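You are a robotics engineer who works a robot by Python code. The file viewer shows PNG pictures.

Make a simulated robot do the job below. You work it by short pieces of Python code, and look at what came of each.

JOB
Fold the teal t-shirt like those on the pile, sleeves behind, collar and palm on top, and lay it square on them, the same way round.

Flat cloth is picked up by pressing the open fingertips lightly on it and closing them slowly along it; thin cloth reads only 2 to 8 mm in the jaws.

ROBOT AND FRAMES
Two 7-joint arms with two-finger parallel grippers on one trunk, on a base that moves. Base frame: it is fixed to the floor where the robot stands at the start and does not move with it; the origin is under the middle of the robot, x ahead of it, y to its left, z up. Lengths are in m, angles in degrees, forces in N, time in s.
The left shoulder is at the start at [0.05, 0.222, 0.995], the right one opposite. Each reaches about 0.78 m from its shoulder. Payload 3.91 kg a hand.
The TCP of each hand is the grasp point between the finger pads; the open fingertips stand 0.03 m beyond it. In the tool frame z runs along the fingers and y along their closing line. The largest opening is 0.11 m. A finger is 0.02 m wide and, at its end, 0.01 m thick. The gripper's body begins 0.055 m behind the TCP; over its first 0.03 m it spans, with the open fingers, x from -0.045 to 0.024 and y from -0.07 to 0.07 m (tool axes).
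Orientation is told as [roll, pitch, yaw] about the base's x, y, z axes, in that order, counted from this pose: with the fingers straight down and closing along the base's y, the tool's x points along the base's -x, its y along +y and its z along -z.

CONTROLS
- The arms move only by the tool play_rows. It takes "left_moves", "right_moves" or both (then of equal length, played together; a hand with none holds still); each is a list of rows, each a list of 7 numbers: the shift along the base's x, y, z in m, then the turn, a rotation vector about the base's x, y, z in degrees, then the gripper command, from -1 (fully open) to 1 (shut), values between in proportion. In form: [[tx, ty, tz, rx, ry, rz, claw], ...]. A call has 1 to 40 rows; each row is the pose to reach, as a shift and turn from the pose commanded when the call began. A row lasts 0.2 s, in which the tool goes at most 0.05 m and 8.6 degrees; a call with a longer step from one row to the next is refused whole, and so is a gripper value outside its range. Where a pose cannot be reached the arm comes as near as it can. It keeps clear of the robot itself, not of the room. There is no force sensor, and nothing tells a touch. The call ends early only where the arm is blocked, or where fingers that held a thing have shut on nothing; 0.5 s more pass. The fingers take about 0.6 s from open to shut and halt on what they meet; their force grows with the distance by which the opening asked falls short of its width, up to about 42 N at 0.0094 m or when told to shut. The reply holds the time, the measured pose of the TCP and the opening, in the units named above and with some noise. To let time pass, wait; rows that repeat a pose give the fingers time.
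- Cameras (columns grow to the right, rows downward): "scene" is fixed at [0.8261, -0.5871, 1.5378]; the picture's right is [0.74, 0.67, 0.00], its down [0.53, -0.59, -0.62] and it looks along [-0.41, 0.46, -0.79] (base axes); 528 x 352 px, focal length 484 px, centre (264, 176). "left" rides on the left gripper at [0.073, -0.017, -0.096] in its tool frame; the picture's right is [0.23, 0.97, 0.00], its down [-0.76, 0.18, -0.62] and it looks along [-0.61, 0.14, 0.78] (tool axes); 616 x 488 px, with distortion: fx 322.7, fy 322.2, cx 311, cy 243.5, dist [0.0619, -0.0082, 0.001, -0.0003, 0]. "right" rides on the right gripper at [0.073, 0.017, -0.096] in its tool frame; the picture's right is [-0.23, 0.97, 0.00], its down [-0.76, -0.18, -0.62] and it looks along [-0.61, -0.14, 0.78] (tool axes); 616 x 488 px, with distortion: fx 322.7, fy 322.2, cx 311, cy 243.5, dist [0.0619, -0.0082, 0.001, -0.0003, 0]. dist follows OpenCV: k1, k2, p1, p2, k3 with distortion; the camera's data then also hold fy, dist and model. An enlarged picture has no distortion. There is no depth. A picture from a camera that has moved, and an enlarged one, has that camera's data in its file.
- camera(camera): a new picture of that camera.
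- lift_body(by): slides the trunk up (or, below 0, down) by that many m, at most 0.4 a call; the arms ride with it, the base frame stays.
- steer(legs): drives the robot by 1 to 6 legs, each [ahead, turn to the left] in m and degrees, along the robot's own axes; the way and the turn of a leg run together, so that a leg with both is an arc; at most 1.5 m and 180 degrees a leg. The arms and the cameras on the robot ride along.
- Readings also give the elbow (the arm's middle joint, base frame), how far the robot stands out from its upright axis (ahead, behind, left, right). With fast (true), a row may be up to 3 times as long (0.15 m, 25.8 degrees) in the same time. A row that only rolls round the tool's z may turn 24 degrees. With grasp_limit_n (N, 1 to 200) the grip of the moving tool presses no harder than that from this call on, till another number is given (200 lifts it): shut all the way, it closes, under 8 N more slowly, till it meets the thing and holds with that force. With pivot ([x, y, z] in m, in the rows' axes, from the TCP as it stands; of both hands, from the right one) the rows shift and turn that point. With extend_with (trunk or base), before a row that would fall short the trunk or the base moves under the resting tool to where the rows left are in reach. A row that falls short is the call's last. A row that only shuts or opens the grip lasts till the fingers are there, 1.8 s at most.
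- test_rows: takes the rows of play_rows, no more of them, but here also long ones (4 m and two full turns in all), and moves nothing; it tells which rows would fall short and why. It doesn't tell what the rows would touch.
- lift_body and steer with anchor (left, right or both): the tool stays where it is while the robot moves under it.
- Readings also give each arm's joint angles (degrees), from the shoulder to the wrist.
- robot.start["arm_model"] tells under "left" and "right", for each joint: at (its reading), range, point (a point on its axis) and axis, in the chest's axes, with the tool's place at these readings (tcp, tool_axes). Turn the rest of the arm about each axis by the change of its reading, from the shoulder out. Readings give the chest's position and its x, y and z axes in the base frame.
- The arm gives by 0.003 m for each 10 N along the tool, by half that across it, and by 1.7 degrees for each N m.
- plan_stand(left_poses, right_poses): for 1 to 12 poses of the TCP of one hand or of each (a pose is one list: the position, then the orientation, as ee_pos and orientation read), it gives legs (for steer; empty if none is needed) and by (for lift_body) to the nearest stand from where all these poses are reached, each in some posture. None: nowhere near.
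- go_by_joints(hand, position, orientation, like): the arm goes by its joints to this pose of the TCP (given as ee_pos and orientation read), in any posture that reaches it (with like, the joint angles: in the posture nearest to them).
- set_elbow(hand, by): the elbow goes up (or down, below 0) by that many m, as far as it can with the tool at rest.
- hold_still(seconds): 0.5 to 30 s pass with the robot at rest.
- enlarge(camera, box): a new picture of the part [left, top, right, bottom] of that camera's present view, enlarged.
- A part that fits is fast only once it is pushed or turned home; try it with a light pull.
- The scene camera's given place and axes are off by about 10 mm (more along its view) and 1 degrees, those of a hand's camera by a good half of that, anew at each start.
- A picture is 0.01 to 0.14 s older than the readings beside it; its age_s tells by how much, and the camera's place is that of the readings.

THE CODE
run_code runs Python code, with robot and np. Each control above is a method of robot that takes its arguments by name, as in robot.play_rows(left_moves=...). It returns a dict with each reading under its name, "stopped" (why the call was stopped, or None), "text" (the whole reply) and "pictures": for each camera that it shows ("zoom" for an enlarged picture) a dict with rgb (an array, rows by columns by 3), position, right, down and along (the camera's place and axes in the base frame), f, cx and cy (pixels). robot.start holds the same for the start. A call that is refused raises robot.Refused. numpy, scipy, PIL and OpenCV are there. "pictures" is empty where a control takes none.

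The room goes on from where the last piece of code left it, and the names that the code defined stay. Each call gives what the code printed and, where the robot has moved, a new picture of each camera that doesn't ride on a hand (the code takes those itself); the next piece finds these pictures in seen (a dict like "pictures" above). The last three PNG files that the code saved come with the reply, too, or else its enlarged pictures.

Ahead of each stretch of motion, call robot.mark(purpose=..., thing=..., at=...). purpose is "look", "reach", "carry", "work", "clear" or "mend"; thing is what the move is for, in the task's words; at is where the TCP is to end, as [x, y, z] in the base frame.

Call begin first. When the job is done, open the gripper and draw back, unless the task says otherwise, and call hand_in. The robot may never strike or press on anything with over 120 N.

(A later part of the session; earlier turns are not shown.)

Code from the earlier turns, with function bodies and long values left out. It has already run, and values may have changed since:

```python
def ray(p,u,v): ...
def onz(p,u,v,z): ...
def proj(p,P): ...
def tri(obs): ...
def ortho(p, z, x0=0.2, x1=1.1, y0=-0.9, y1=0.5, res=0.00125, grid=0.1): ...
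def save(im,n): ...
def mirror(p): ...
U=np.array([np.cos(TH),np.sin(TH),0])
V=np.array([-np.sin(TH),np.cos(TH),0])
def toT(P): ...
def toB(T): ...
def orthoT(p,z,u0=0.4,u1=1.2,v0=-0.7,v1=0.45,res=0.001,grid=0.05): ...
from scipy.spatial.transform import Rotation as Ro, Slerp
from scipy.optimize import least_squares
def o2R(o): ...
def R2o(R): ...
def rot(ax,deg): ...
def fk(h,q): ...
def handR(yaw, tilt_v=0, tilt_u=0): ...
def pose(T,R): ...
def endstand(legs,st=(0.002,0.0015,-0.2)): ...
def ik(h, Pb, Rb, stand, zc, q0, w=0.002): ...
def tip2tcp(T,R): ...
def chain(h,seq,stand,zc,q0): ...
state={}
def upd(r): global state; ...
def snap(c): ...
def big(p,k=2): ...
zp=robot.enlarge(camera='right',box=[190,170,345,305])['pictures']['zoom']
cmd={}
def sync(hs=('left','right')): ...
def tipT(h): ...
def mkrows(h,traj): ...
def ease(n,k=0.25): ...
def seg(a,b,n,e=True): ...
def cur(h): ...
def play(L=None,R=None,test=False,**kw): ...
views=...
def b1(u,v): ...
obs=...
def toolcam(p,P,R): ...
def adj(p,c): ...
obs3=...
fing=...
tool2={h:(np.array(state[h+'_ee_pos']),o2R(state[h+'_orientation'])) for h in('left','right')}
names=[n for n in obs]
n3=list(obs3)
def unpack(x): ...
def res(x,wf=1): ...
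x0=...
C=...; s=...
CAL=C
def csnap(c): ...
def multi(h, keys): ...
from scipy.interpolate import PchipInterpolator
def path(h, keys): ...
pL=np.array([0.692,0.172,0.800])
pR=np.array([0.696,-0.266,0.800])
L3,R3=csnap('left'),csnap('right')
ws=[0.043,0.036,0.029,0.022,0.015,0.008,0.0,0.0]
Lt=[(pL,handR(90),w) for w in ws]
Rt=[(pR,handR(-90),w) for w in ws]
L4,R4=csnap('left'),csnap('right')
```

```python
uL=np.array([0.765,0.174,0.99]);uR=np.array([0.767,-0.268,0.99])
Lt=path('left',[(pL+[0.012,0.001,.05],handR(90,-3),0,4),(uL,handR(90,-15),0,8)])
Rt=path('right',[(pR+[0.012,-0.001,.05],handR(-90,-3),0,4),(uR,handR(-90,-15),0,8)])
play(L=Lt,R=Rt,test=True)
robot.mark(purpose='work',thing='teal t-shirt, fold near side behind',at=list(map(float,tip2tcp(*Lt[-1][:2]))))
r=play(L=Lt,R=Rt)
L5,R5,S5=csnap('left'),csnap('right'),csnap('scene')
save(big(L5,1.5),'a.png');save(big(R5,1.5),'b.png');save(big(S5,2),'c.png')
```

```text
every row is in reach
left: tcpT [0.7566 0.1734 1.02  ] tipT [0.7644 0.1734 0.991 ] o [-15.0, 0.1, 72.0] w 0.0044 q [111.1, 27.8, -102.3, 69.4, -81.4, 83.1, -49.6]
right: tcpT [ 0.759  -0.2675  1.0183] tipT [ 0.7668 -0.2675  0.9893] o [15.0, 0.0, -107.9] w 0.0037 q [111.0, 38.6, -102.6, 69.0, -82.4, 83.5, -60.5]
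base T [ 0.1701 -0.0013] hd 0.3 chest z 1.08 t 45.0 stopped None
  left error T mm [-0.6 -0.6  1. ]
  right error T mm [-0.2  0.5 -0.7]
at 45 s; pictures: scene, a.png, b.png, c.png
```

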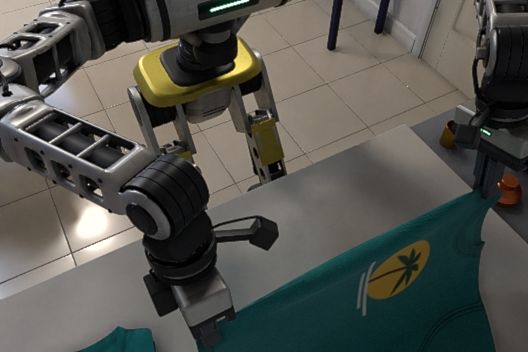

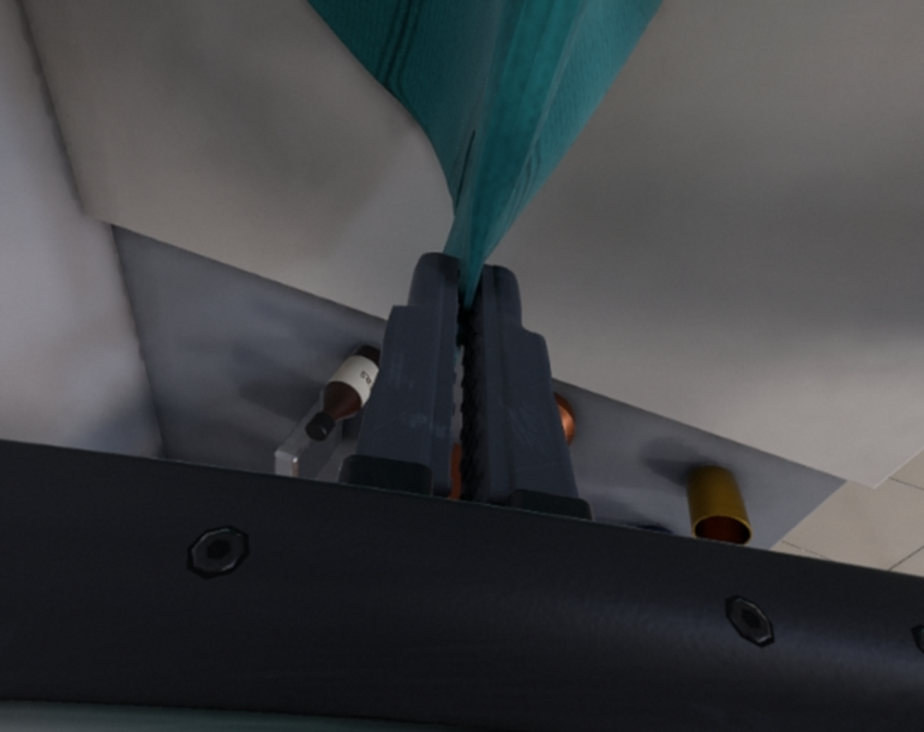

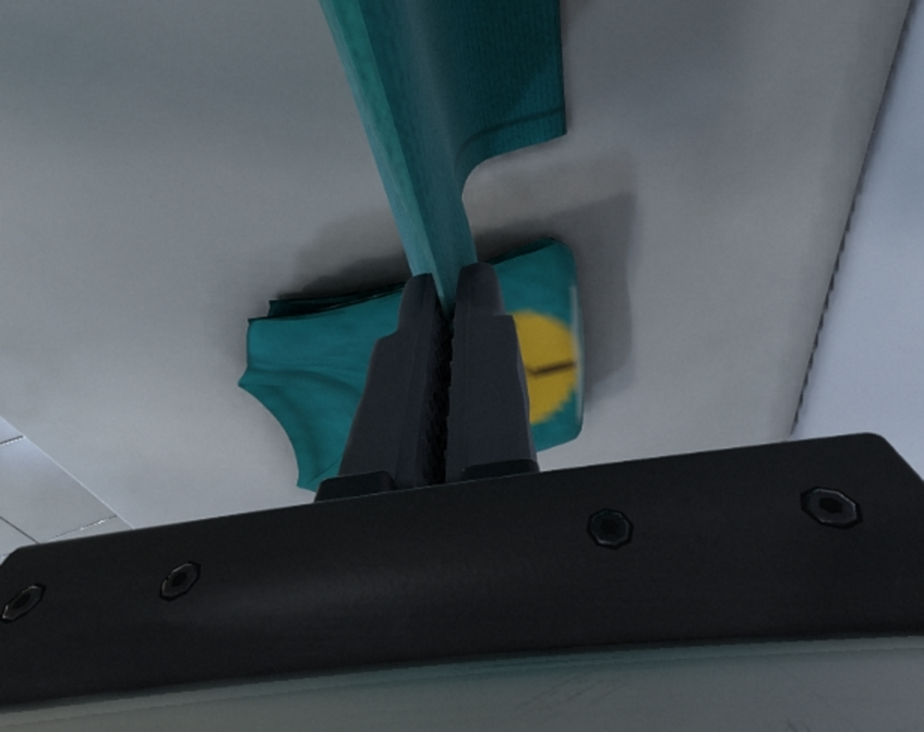

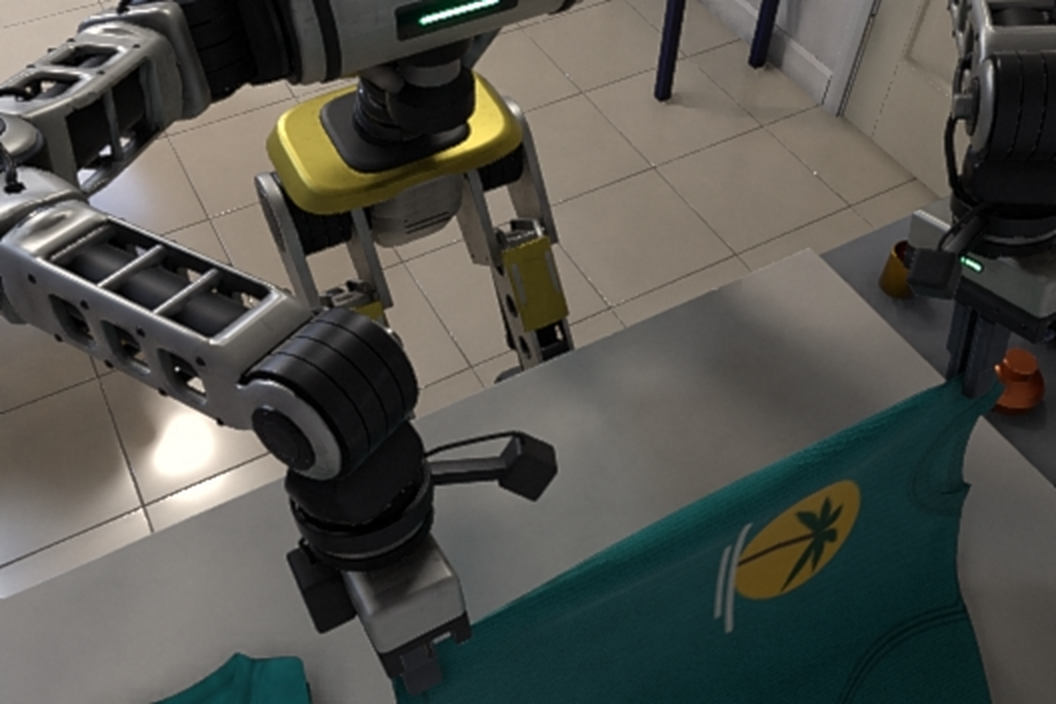

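```python
def lay1(h):
    yw,v,du=(90,0.174,0) if h=='left' else (-90,-0.268,0.0)
    return path(h,[([0.72+du,v,0.955],handR(yw,-22),0,4),([0.66+du,v,0.885],handR(yw,-30),0,5),([0.61+du,v,0.838],handR(yw,-34),0,4),([0.555+du,v,0.811],handR(yw,-35),0,5)])
Lt,Rt=lay1('left'),lay1('right')
r=play(L=Lt,R=Rt,test=True)
if 'every row is in reach' in r['text']:
    robot.mark(purpose='work',thing='teal t-shirt, fold near side behind',at=list(map(float,tip2tcp(*Lt[-1][:2]))))
    r=play(L=Lt,R=Rt)
    L5,R5,S5=csnap('left'),csnap('right'),csnap('scene')
    save(big(L5,1.5),'a.png');save(big(R5,1.5),'b.png');save(big(S5,2),'c.png')
```

```text
every row is in reach
left: tcpT [0.5378 0.1736 0.8363] tipT [0.5549 0.1735 0.8117] o [-34.8, 0.2, 71.9] w 0.0044 q [96.5, 51.5, -120.9, 141.5, -144.4, 75.4, 12.7]
right: tcpT [ 0.5372 -0.2677  0.8356] tipT [ 0.5545 -0.2676  0.8111] o [35.1, 0.1, -107.8] w 0.0037 q [93.5, 79.2, -118.2, 141.9, -145.3, 63.0, -11.4]
base T [ 0.1701 -0.0013] hd 0.3 chest z 1.0796 t 49.7 stopped None
  left error T mm [-0.  -0.4  0.7]
  right error T mm [-0.6  0.3  0. ]
at 50 s; pictures: scene, a.png, b.png, c.png
```

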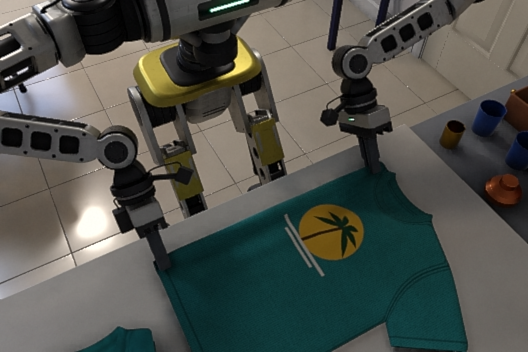

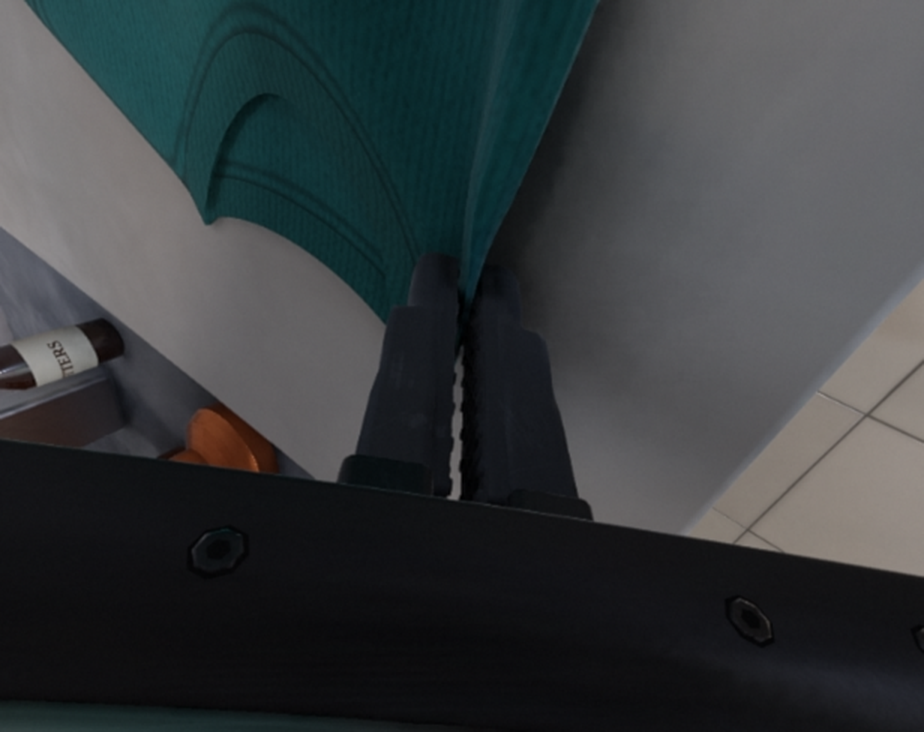

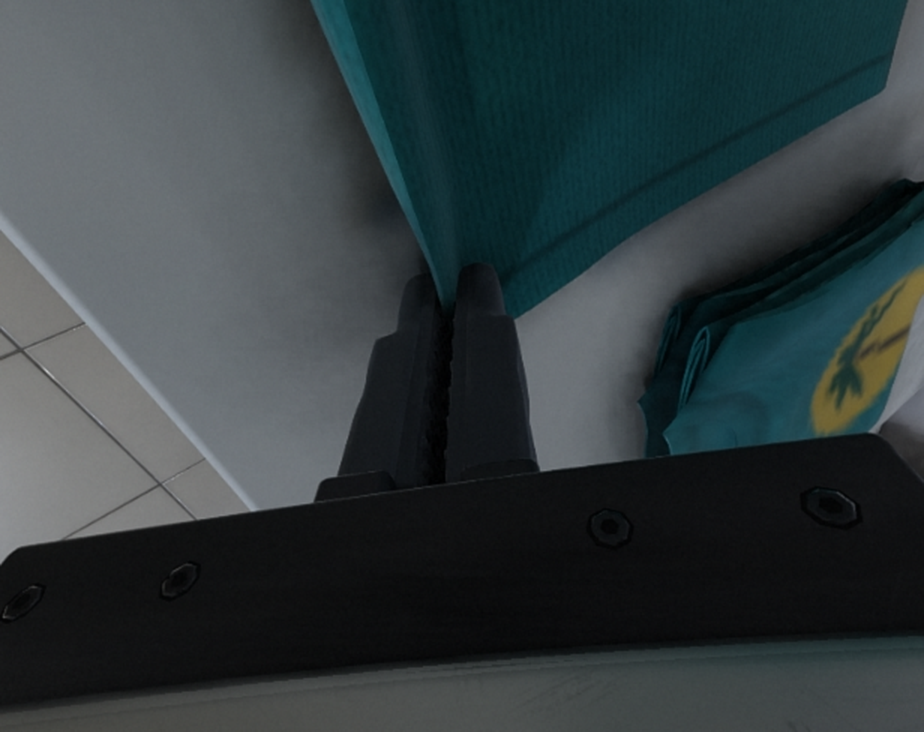

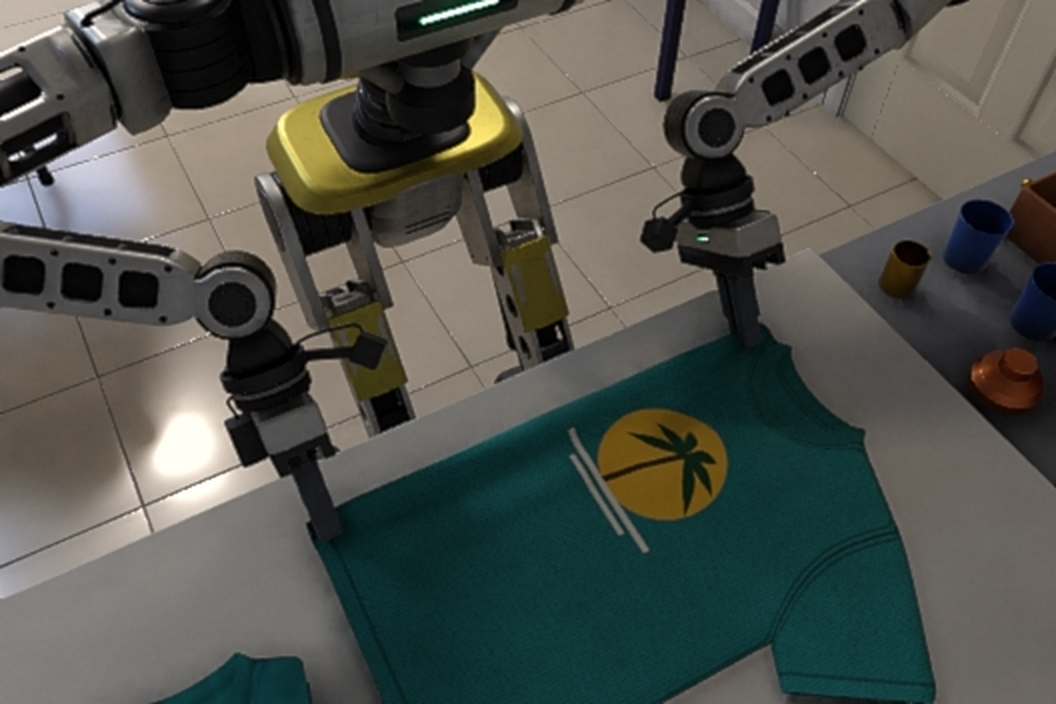

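```python
def rel1(h):
    yw,v=(90,0.174) if h=='left' else (-90,-0.268)
    return path(h,[([0.553,v,0.817],handR(yw,-34),0.022,2),([0.538,v,0.842],handR(yw,-27),0.03,3),([0.555,v,0.875],handR(yw,-14),0.04,3),([0.61,v,0.895],handR(yw,0),0.05,4)])
Lt,Rt=rel1('left'),rel1('right')
r=play(L=Lt,R=Rt,test=True)
if 'every row is in reach' in r['text']:
    robot.mark(purpose='clear',thing='teal t-shirt',at=list(map(float,tip2tcp(*Lt[-1][:2]))))
    r=play(L=Lt,R=Rt)
    L6,R6,S6=csnap('left'),csnap('right'),csnap('scene')
    save(big(L6,1.5),'a.png');save(big(R6,1.5),'b.png');save(orthoT(S6,0.805,0.45,1.0,-0.45,0.35,0.0007),'c.png')
```

```text
every row is in reach
left: tcpT [0.6092 0.1739 0.9257] tipT [0.6091 0.1738 0.8957] o [0.1, 0.1, 71.8] w 0.0496 q [108.4, 42.2, -106.9, 103.7, -77.6, 82.7, -31.5]
right: tcpT [ 0.6094 -0.2671  0.9248] tipT [ 0.6093 -0.267   0.8948] o [-0.1, 0.1, -107.8] w 0.049 q [109.6, 56.3, -108.7, 103.9, -79.9, 85.4, -44.6]
base T [ 0.1701 -0.0013] hd 0.3 chest z 1.0799 t 52.6 stopped None
  left error T mm [-0.8 -0.1  0.7]
  right error T mm [-0.6  0.9 -0.2]
at 53 s; pictures: scene, a.png, b.png, c.png
```

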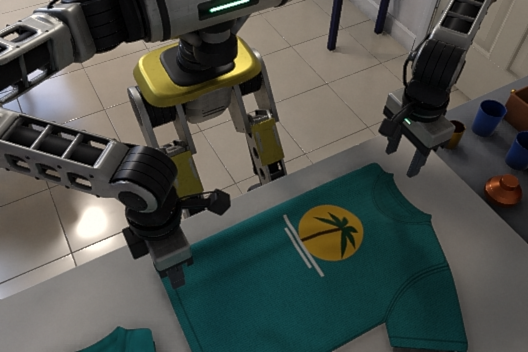

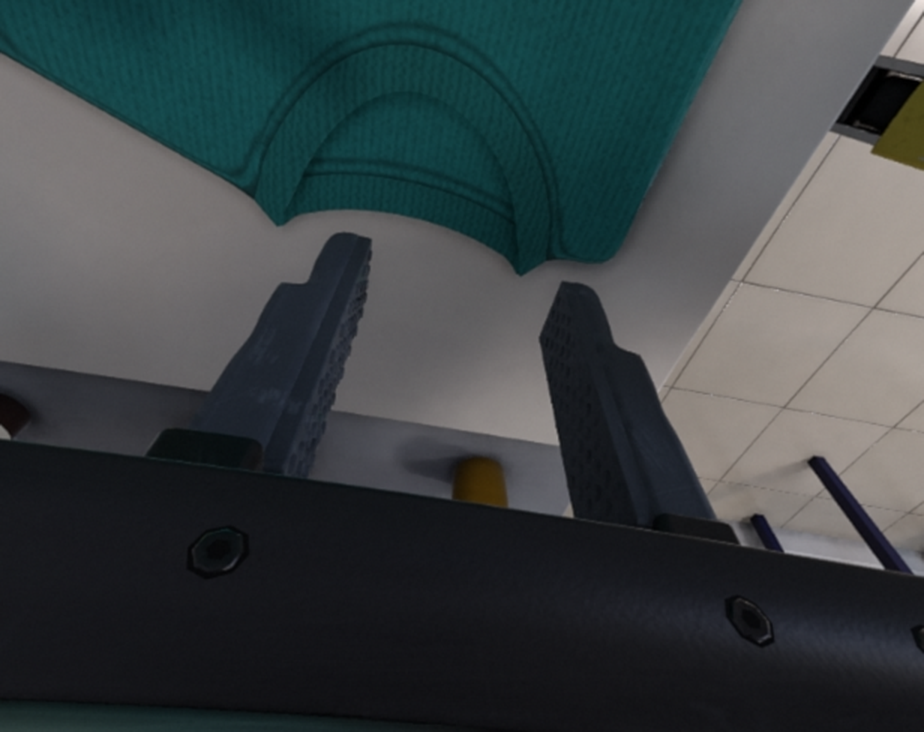

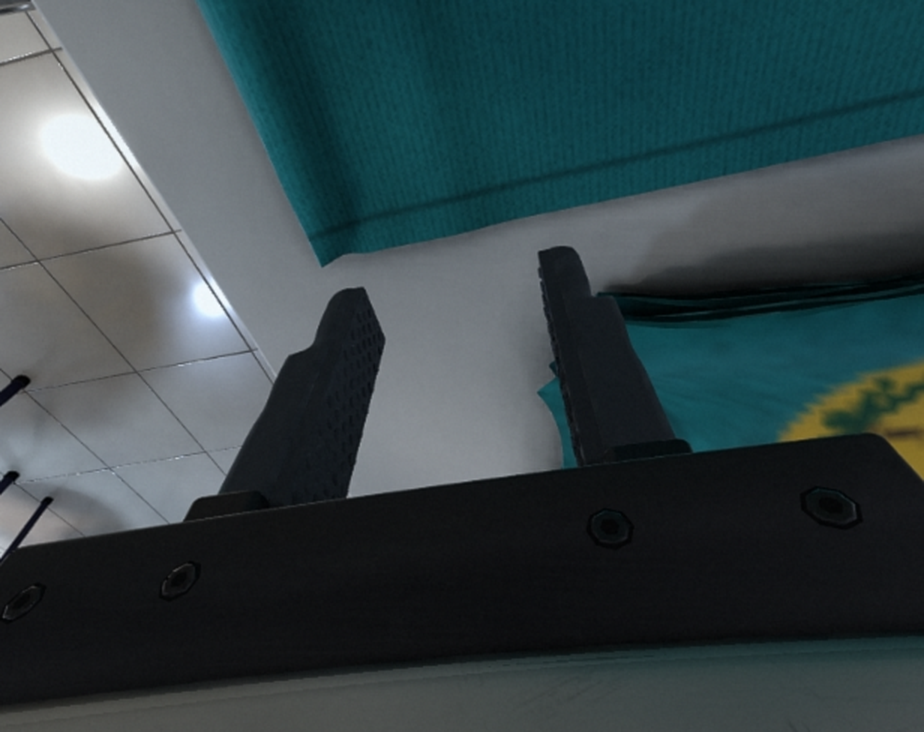

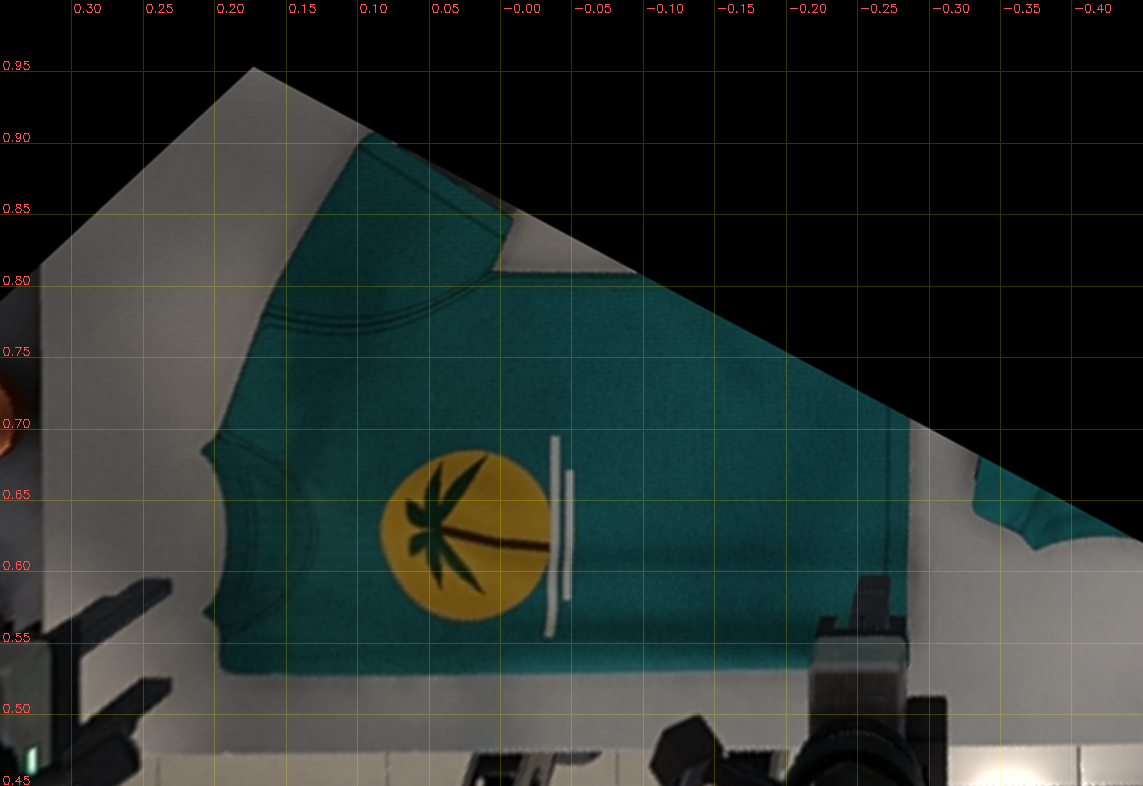

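```python
robot.mark(purpose='reach',thing='teal t-shirt, far fold line',at=list(map(float,toB([0.72,0.174,0.925]))))
r=upd(robot.steer(legs=[[0.11,0]]));sync()
L7,R7,S7=csnap('left'),csnap('right'),csnap('scene')
a=np.hstack([orthoT(L6,0.808,0.5,0.85,0.08,0.28,0.0005,0.02),orthoT(R6,0.808,0.5,0.85,-0.38,-0.18,0.0005,0.02)])
b=np.hstack([orthoT(L7,0.804,0.5,0.85,0.08,0.28,0.0005,0.02),orthoT(R7,0.804,0.5,0.85,-0.38,-0.18,0.0005,0.02)])
save(a,'a.png');save(b,'b.png')
```

```text
left: tcpT [0.7191 0.1737 0.9251] tipT [0.7191 0.1737 0.8951] o [0.0, 0.0, 71.9] w 0.0496 q [108.4, 42.1, -107.0, 103.7, -77.8, 82.6, -31.4]
right: tcpT [ 0.7193 -0.2672  0.9246] tipT [ 0.7193 -0.2672  0.8946] o [0.0, 0.0, -107.8] w 0.049 q [109.6, 56.4, -108.7, 104.0, -80.1, 85.3, -44.6]
base T [0.2803 0.0007] hd 0.1 chest z 1.0798 t 54.0 stopped None
at 54 s; pictures: scene, a.png, b.png
```

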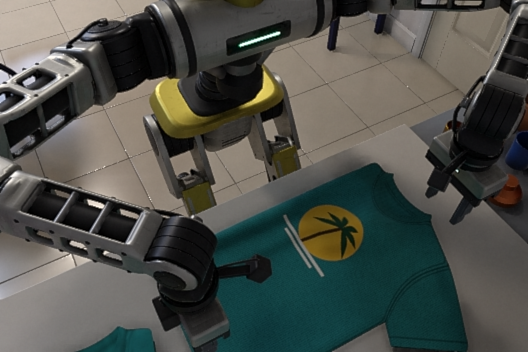

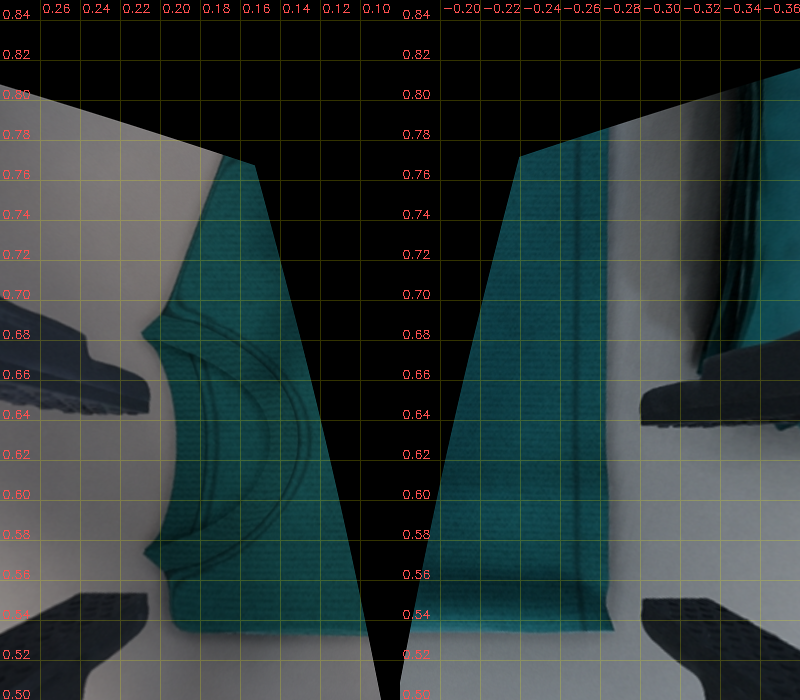

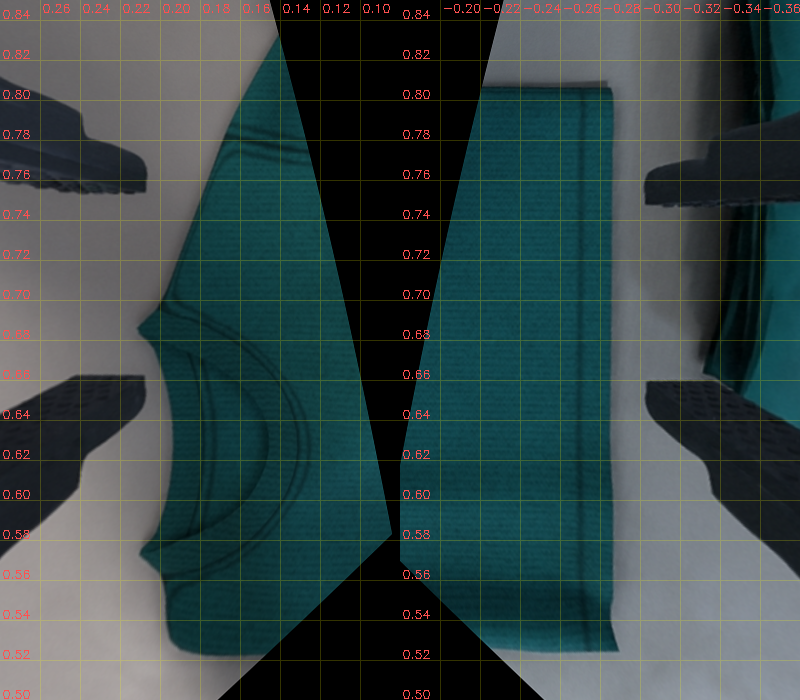

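```python
pL=np.array([0.723,0.168,0.800]);pR=np.array([0.721,-0.270,0.800])
def pinch(h,p,R,w0=0.05,n1=5):
    t=path(h,[(p+[0,0,.014],R,w0,n1),(p,R,w0,4)])
    ws=list(np.linspace(w0,0.008,8))+[0,0]
    return t+[(p+[0,0,0.0001*(i-1)],R,w) for i,w in enumerate(ws)]
Lt=pinch('left',pL,handR(90));Rt=pinch('right',pR,handR(-90))
robot.mark(purpose='reach',thing='teal t-shirt, far fold line',at=list(map(float,tip2tcp(*Lt[-1][:2]))))
r=play(L=Lt,R=Rt)
L8,R8,S8=csnap('left'),csnap('right'),csnap('scene')
save(big(L8,1.5),'a.png');save(big(R8,1.5),'b.png');save(orthoT(S8,0.805,0.45,1.0,-0.45,0.35,0.0007),'c.png')
```

```text
left: tcpT [0.7232 0.1676 0.8327] tipT [0.7232 0.1675 0.8027] o [0.0, 0.1, 71.9] w 0.0041 q [97.7, 39.6, -110.9, 101.8, -87.3, 73.1, -29.5]
right: tcpT [ 0.7219 -0.2696  0.8327] tipT [ 0.7219 -0.2695  0.8027] o [-0.1, 0.1, -107.8] w 0.0034 q [98.3, 55.4, -111.8, 102.4, -88.3, 74.4, -44.2]
base T [0.2808 0.0008] hd 0.1 chest z 1.0798 t 73.3 stopped None
  left error T mm [ 0.2 -0.4  1.9]
  right error T mm [0.9 0.4 1.9]
at 73 s; pictures: scene, a.png, b.png, c.png
```

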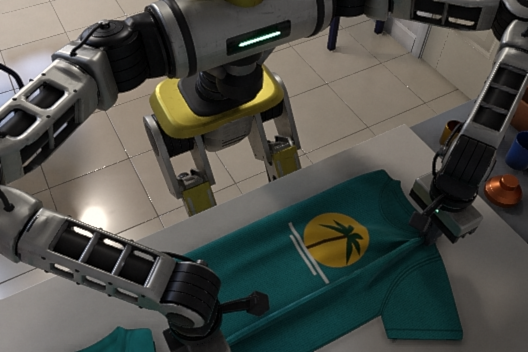

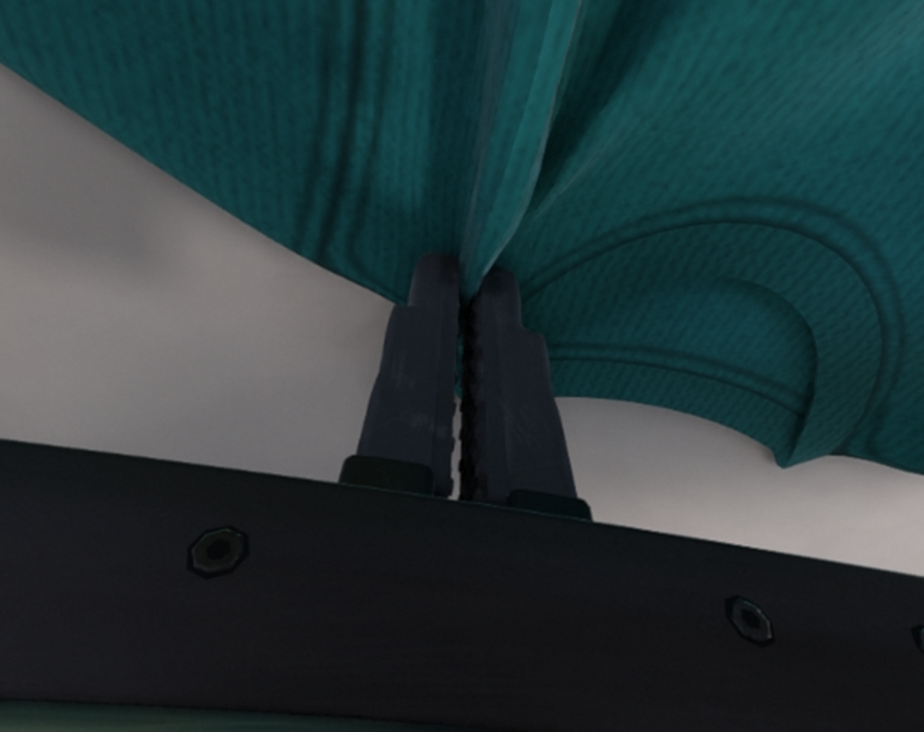

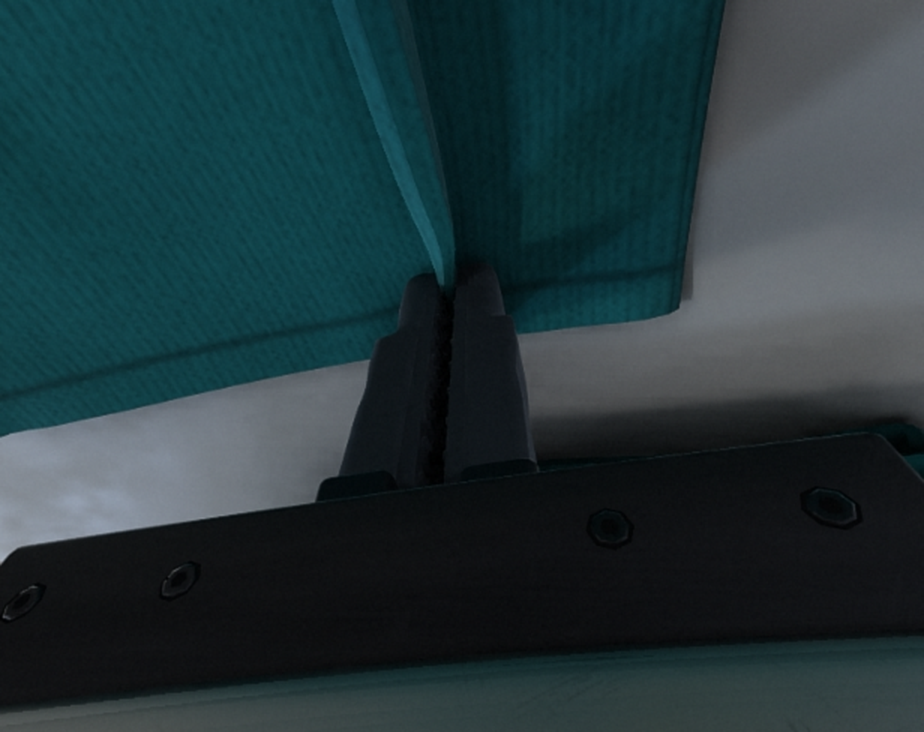

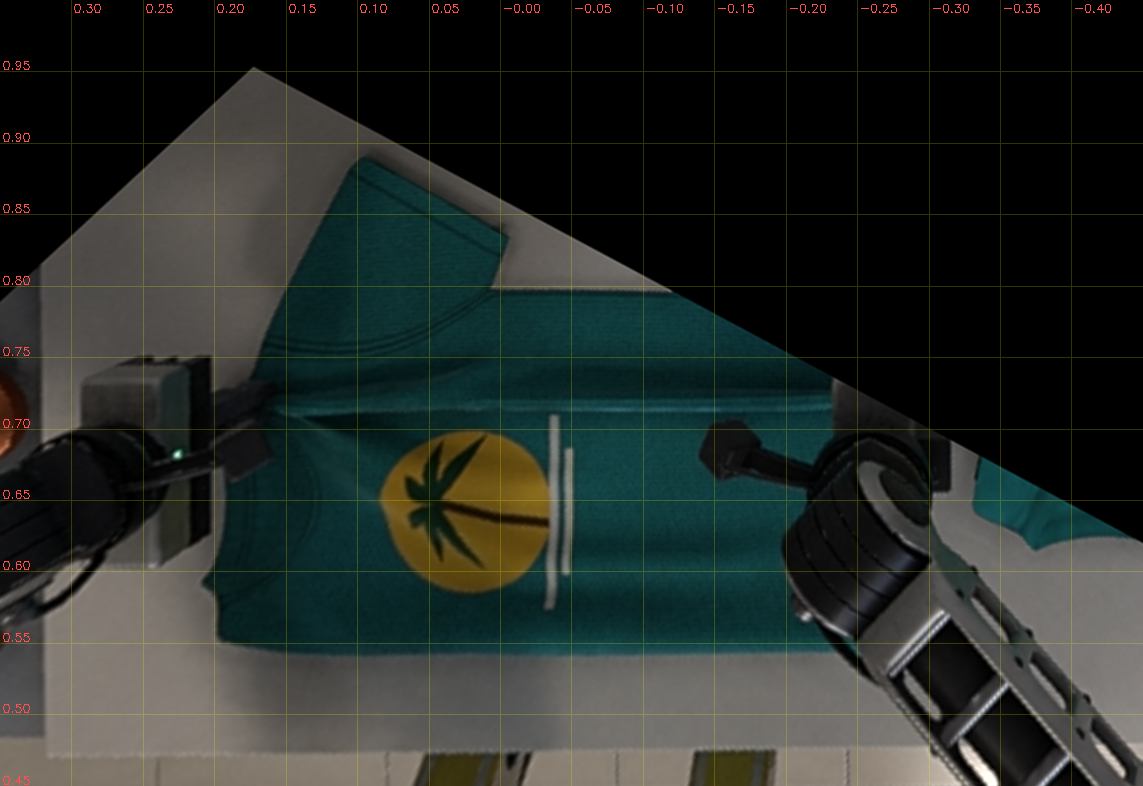

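```python
def up2(h):
    yw,v,du=(90,0.170,0.001) if h=='left' else (-90,-0.272,-0.001)
    return path(h,[([0.70+du,v,0.845],handR(yw,4),0,4),([0.635+du,v,0.925],handR(yw,8),0,5),([0.562+du,v,0.987],handR(yw,12),0,6)])
Lt,Rt=up2('left'),up2('right')
r=play(L=Lt,R=Rt,test=True)
if 'every row is in reach' in r['text']:
    robot.mark(purpose='work',thing='teal t-shirt, fold far side behind',at=list(map(float,tip2tcp(*Lt[-1][:2]))))
    r=play(L=Lt,R=Rt)
    L9,R9,S9=csnap('left'),csnap('right'),csnap('scene')
    z=robot.enlarge(camera='scene',box=[140,60,480,330])['pictures']['zoom']
    save(big(L9,1.5),'a.png');save(big(R9,1.5),'b.png');save(big(z,2),'c.png')
```

```text
every row is in reach
left: tcpT [0.5696 0.1701 1.0163] tipT [0.5634 0.1702 0.987 ] o [12.0, -0.1, 72.1] w 0.0041 q [120.8, 50.4, -98.0, 124.5, -53.5, 95.7, -16.0]
right: tcpT [ 0.5674 -0.2723  1.0168] tipT [ 0.5612 -0.2722  0.9874] o [-11.9, 0.2, -108.2] w 0.0034 q [123.8, 70.5, -101.1, 125.2, -58.3, 106.8, -31.6]
base T [0.2808 0.0008] hd 0.1 chest z 1.0803 t 76.8 stopped None
  left error T mm [ 0.4  0.1 -0. ]
  right error T mm [ 0.2 -0.3  0.5]
at 77 s; pictures: scene, a.png, b.png, c.png
```

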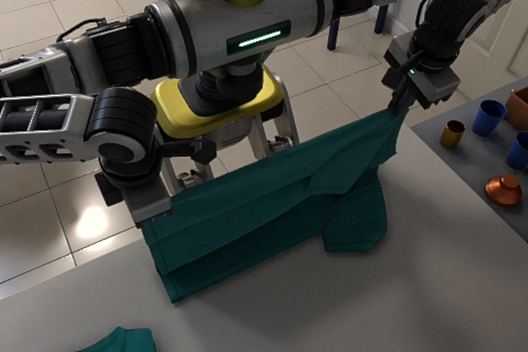

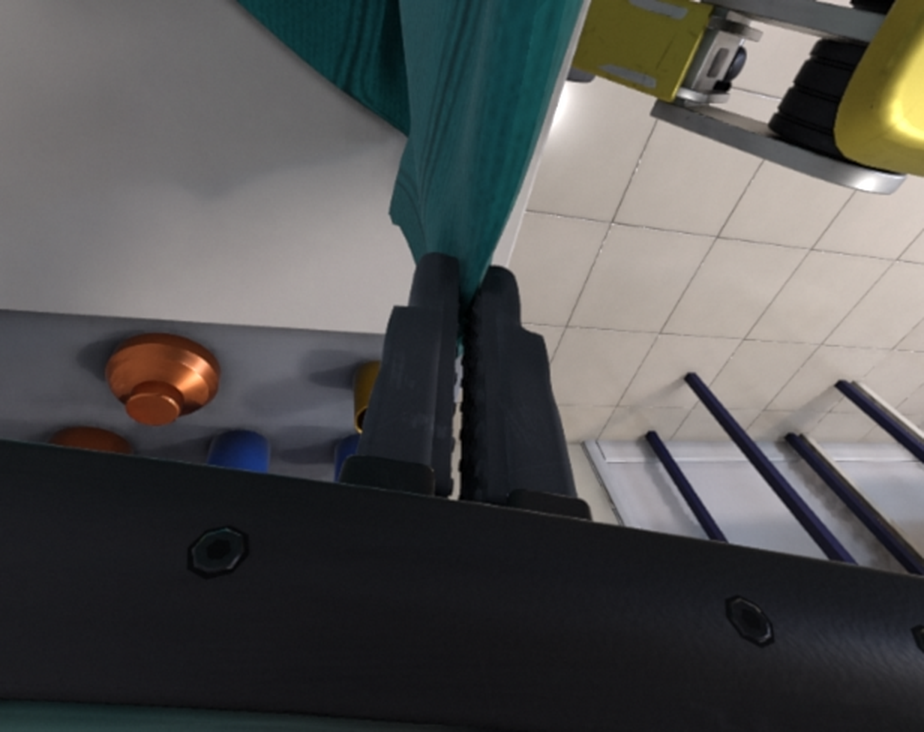

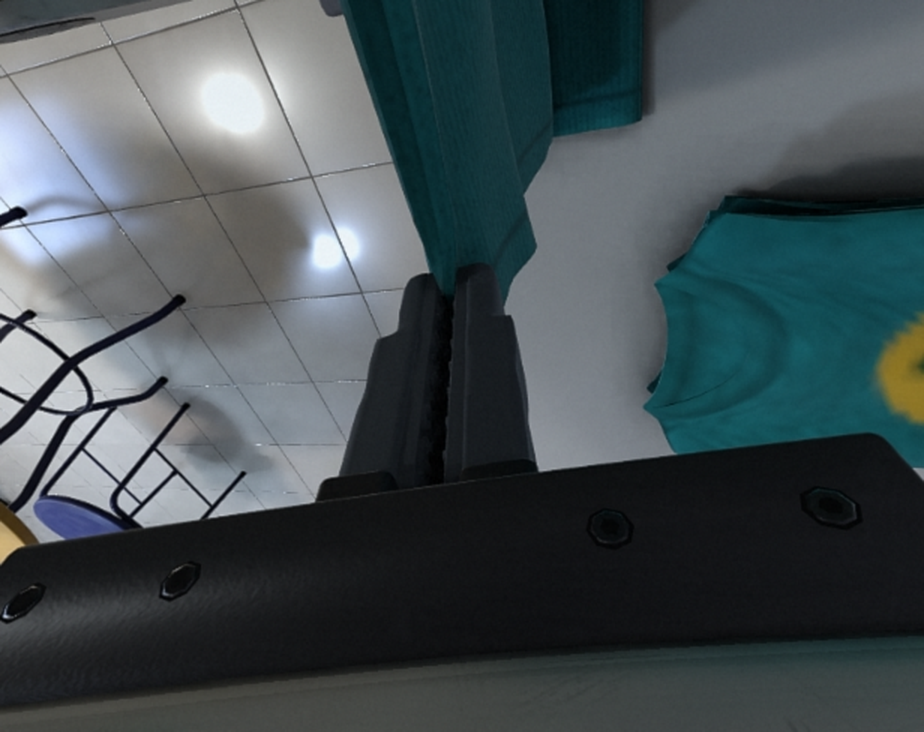

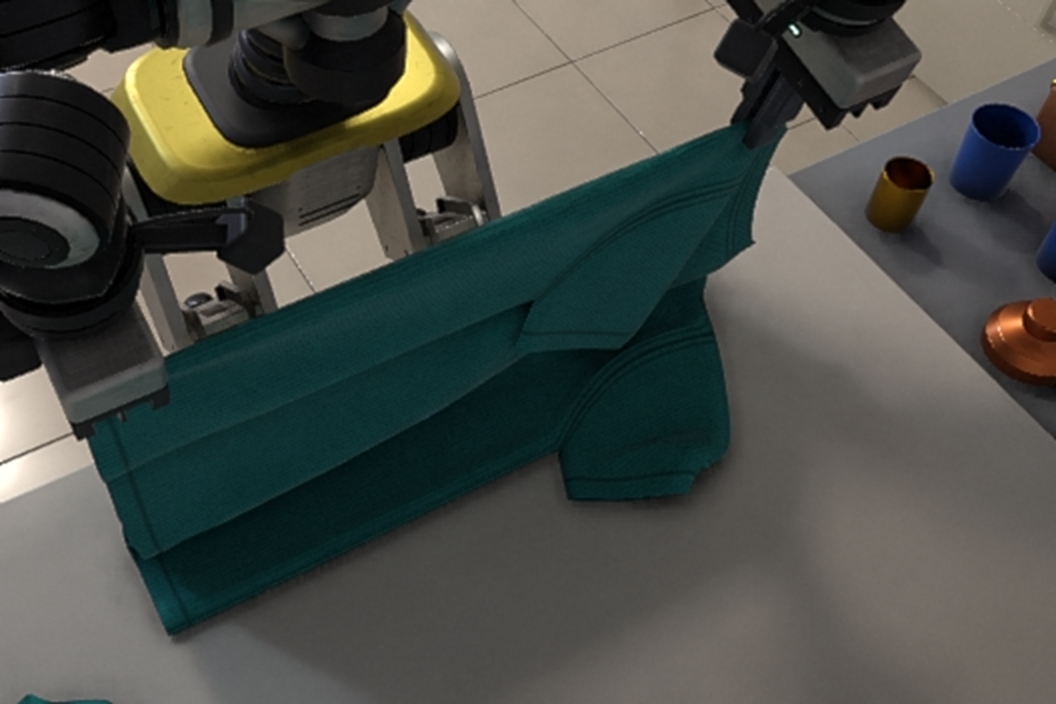

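```python
z1_=adj(robot.enlarge(camera='scene',box=[120,190,260,315])['pictures']['zoom'],CAL['scene'])
z2_=adj(robot.enlarge(camera='scene',box=[280,95,420,265])['pictures']['zoom'],CAL['scene'])
z3_=adj(robot.enlarge(camera='right',box=[210,0,460,220])['pictures']['zoom'],CAL['right'])
def br(im,g=2.2): return np.clip(im.astype(float)*g,0,255).astype(np.uint8)
save(br(big(z1_,2)),'a.png');save(br(big(z2_,2)),'b.png');save(br(big(z3_,1.6)),'c.png')
for n,(u,v) in dict(nearhemcorner=(171,635),pit=(558,453),sl1=(568,499),sltip=(692,492),sltip2=(727,455)).items():
    print(n,toT(onz(adj(z,CAL['scene']),u/2,v/2,0.803)).round(3))
```

```text
nearhemcorner [ 0.619 -0.283  0.803]
pit [0.621 0.006 0.803]
sl1 [ 0.655 -0.008  0.803]
sltip [0.691 0.071 0.803]
sltip2 [0.678 0.11  0.803]
at 78 s; pictures: a.png, b.png, c.png
```

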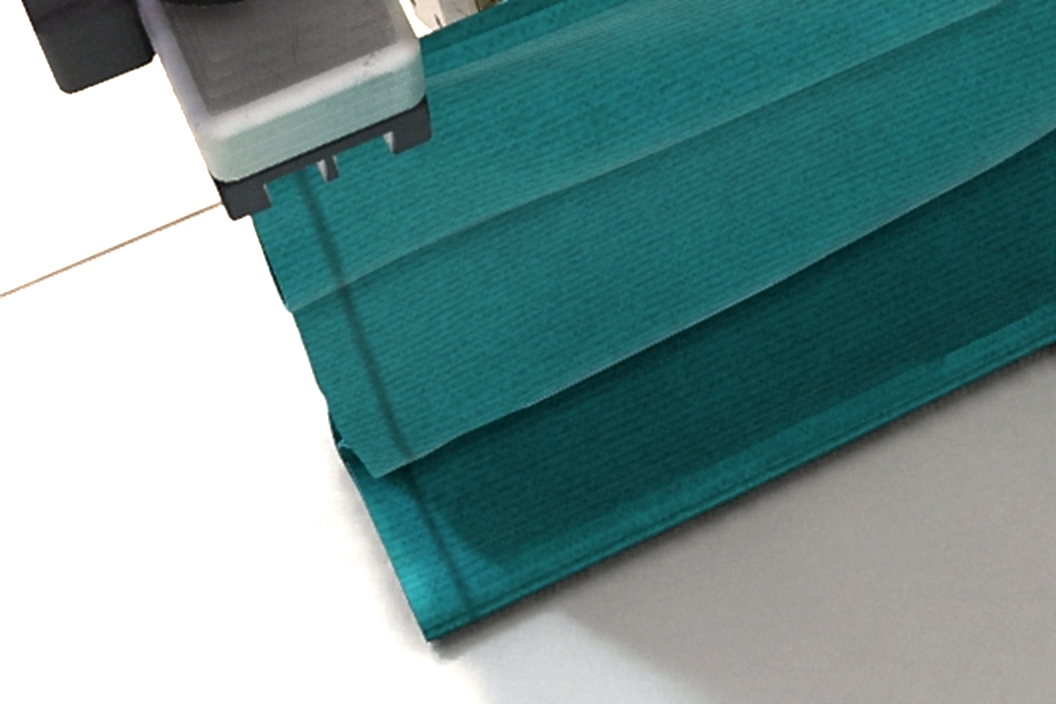

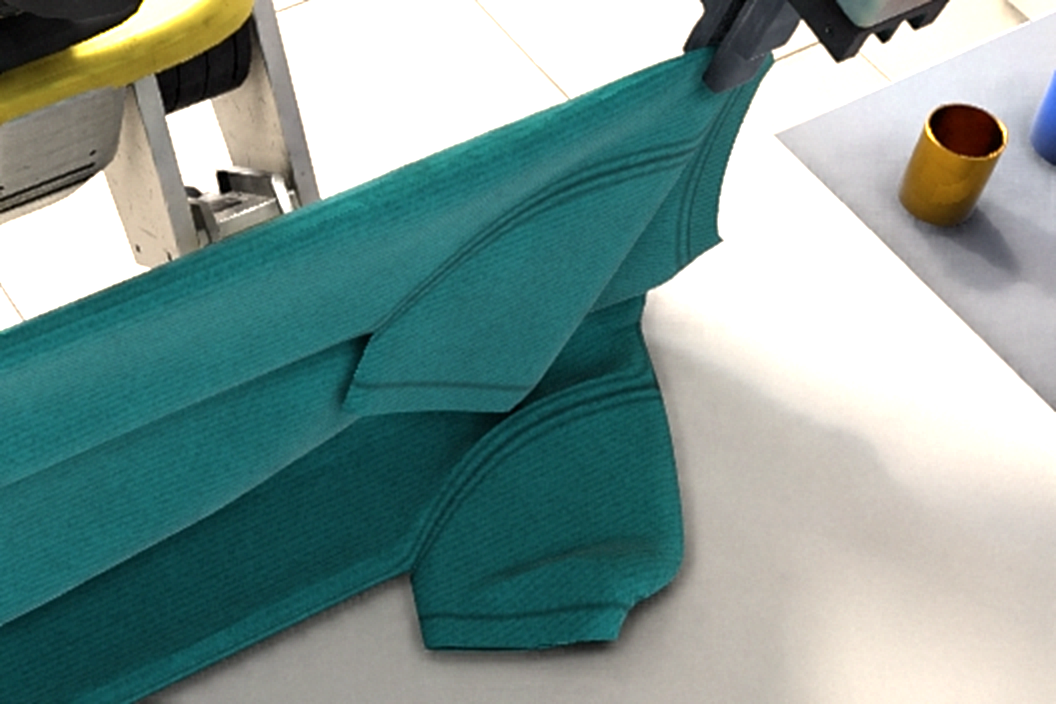

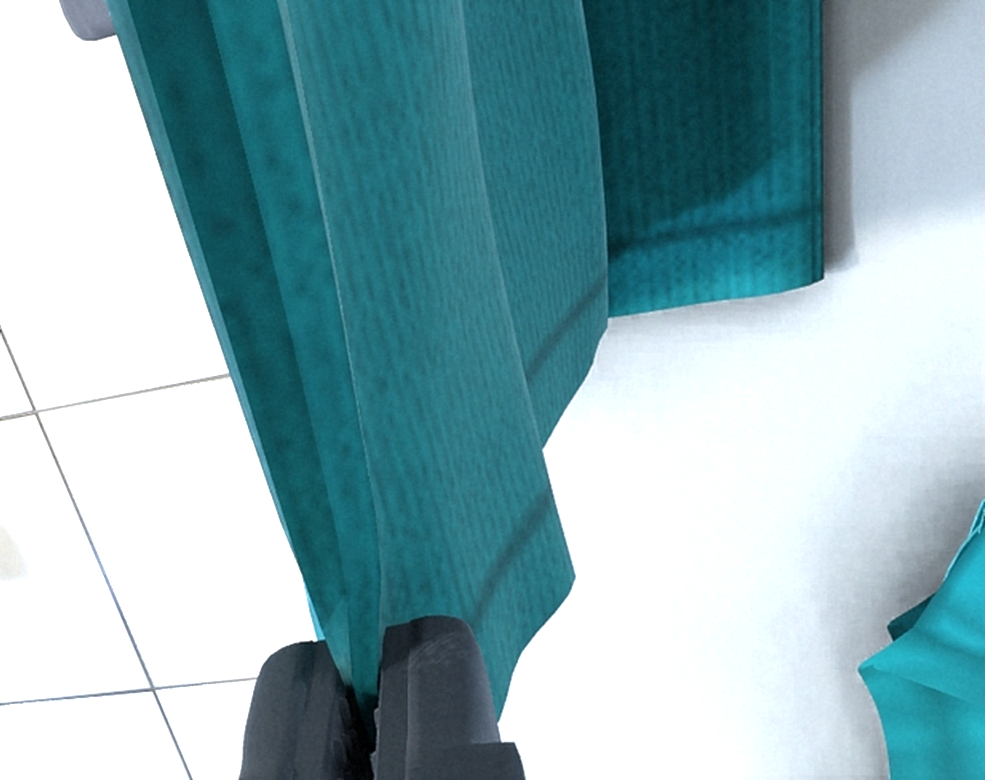

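```python
for n,a,b in [('flap corner',(287,310),(575,578)),('ridge',(375,475),(607,320)),('near flap corner',(428,640),(823,280))]:
    X,e=tri([(z1_,a[0]/2,a[1]/2),(z3_,b[0]/1.6,b[1]/1.6)]);print(n,toT(X).round(3),e)
def onu(p,x,y,u):
    o,d=ray(p,x,y);return toT(o+d*(u-o@U)/(d@U))
def onv(p,x,y,v):
    o,d=ray(p,x,y);return toT(o+d*(v-o@V)/(d@V))
print('sleeve tip',onv(z2_,510/2,411/2,0.09).round(3),onv(z2_,510/2,411/2,0.08).round(3),'corner',onv(z2_,344/2,408/2,-0.008).round(3),'pit',onv(z2_,374/2,332/2,0.006).round(3),'collar near',onv(z2_,722/2,240/2,0.21).round(3))
print(tri([(z2_,722/2,240/2),(L9,391/1.5,220/1.5)]),toT(tri([(z2_,722/2,240/2),(L9,391/1.5,220/1.5)])[0]))
z4_=adj(robot.enlarge(camera='left',box=[150,0,420,200])['pictures']['zoom'],CAL['left'])
save(br(big(z4_,1.6)),'a.png')
```

```text
flap corner [ 0.576 -0.287  0.93 ] [0.0008, 0.0008]
ridge [ 0.572 -0.278  0.821] [0.0011, 0.0011]
near flap corner [ 0.619 -0.283  0.802] [0.0011, 0.0011]
sleeve tip [0.573 0.09  0.814] [0.583 0.08  0.833] corner [ 0.577 -0.008  0.883] pit [0.572 0.006 0.921] collar near [0.561 0.21  0.858]
(array([0.60232392, 0.01881543, 0.866557  ]), [0.0006, 0.0006]) [0.5670298  0.20402286 0.866557  ]
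at 78 s; pictures: a.png
```

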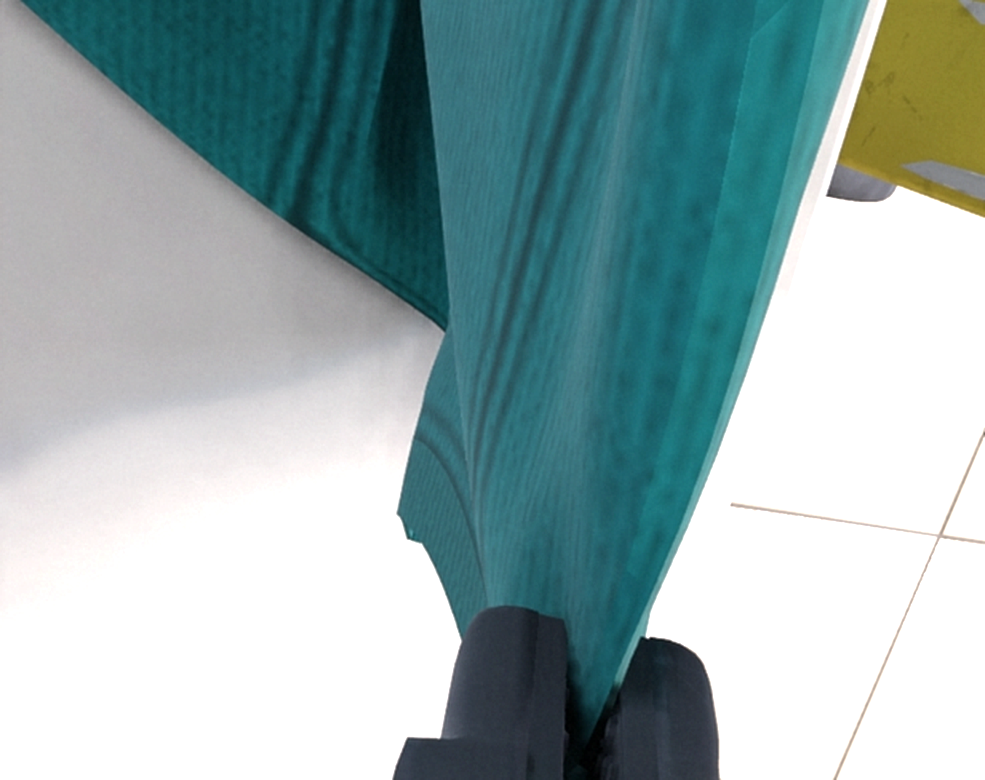

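```python
def lay2(h):
    yw,v,du=(90,0.170,0.001) if h=='left' else (-90,-0.272,-0.001)
    return path(h,[([0.586+du,v,0.964],handR(yw,20),0,3),([0.616+du,v,0.925],handR(yw,28),0,3),([0.648+du,v,0.876],handR(yw,34),0,4),([0.682+du,v,0.836],handR(yw,36),0,4),([0.707+du,v,0.812],handR(yw,36),0,4)])
Lt,Rt=lay2('left'),lay2('right')
r=play(L=Lt,R=Rt,test=True)
if 'every row is in reach' in r['text']:
    robot.mark(purpose='work',thing='teal t-shirt, fold far side behind',at=list(map(float,tip2tcp(*Lt[-1][:2]))))
    r=play(L=Lt,R=Rt)
    L9,R9,S9=csnap('left'),csnap('right'),csnap('scene')
    save(big(L9,1.5),'a.png');save(big(R9,1.5),'b.png');save(br(orthoT(S9,0.81,0.45,0.9,-0.45,0.35,0.0007),1.5),'c.png')
```

```text
every row is in reach
left: tcpT [0.7251 0.1696 0.836 ] tipT [0.7075 0.1695 0.8117] o [36.0, 0.1, 72.1] w 0.0037 q [89.8, 24.3, -108.8, 64.6, -59.6, 101.3, -52.1]
right: tcpT [ 0.724  -0.2719  0.8366] tipT [ 0.7063 -0.2718  0.8124] o [-36.2, -0.1, -108.3] w 0.0034 q [91.5, 35.9, -112.1, 65.2, -63.2, 103.8, -63.0]
base T [0.2808 0.0008] hd 0.1 chest z 1.0793 t 81.4 stopped None
  left error T mm [-0.5 -0.4 -0.3]
  right error T mm [0.4 0.1 0.3]
at 82 s; pictures: scene, a.png, b.png, c.png
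```

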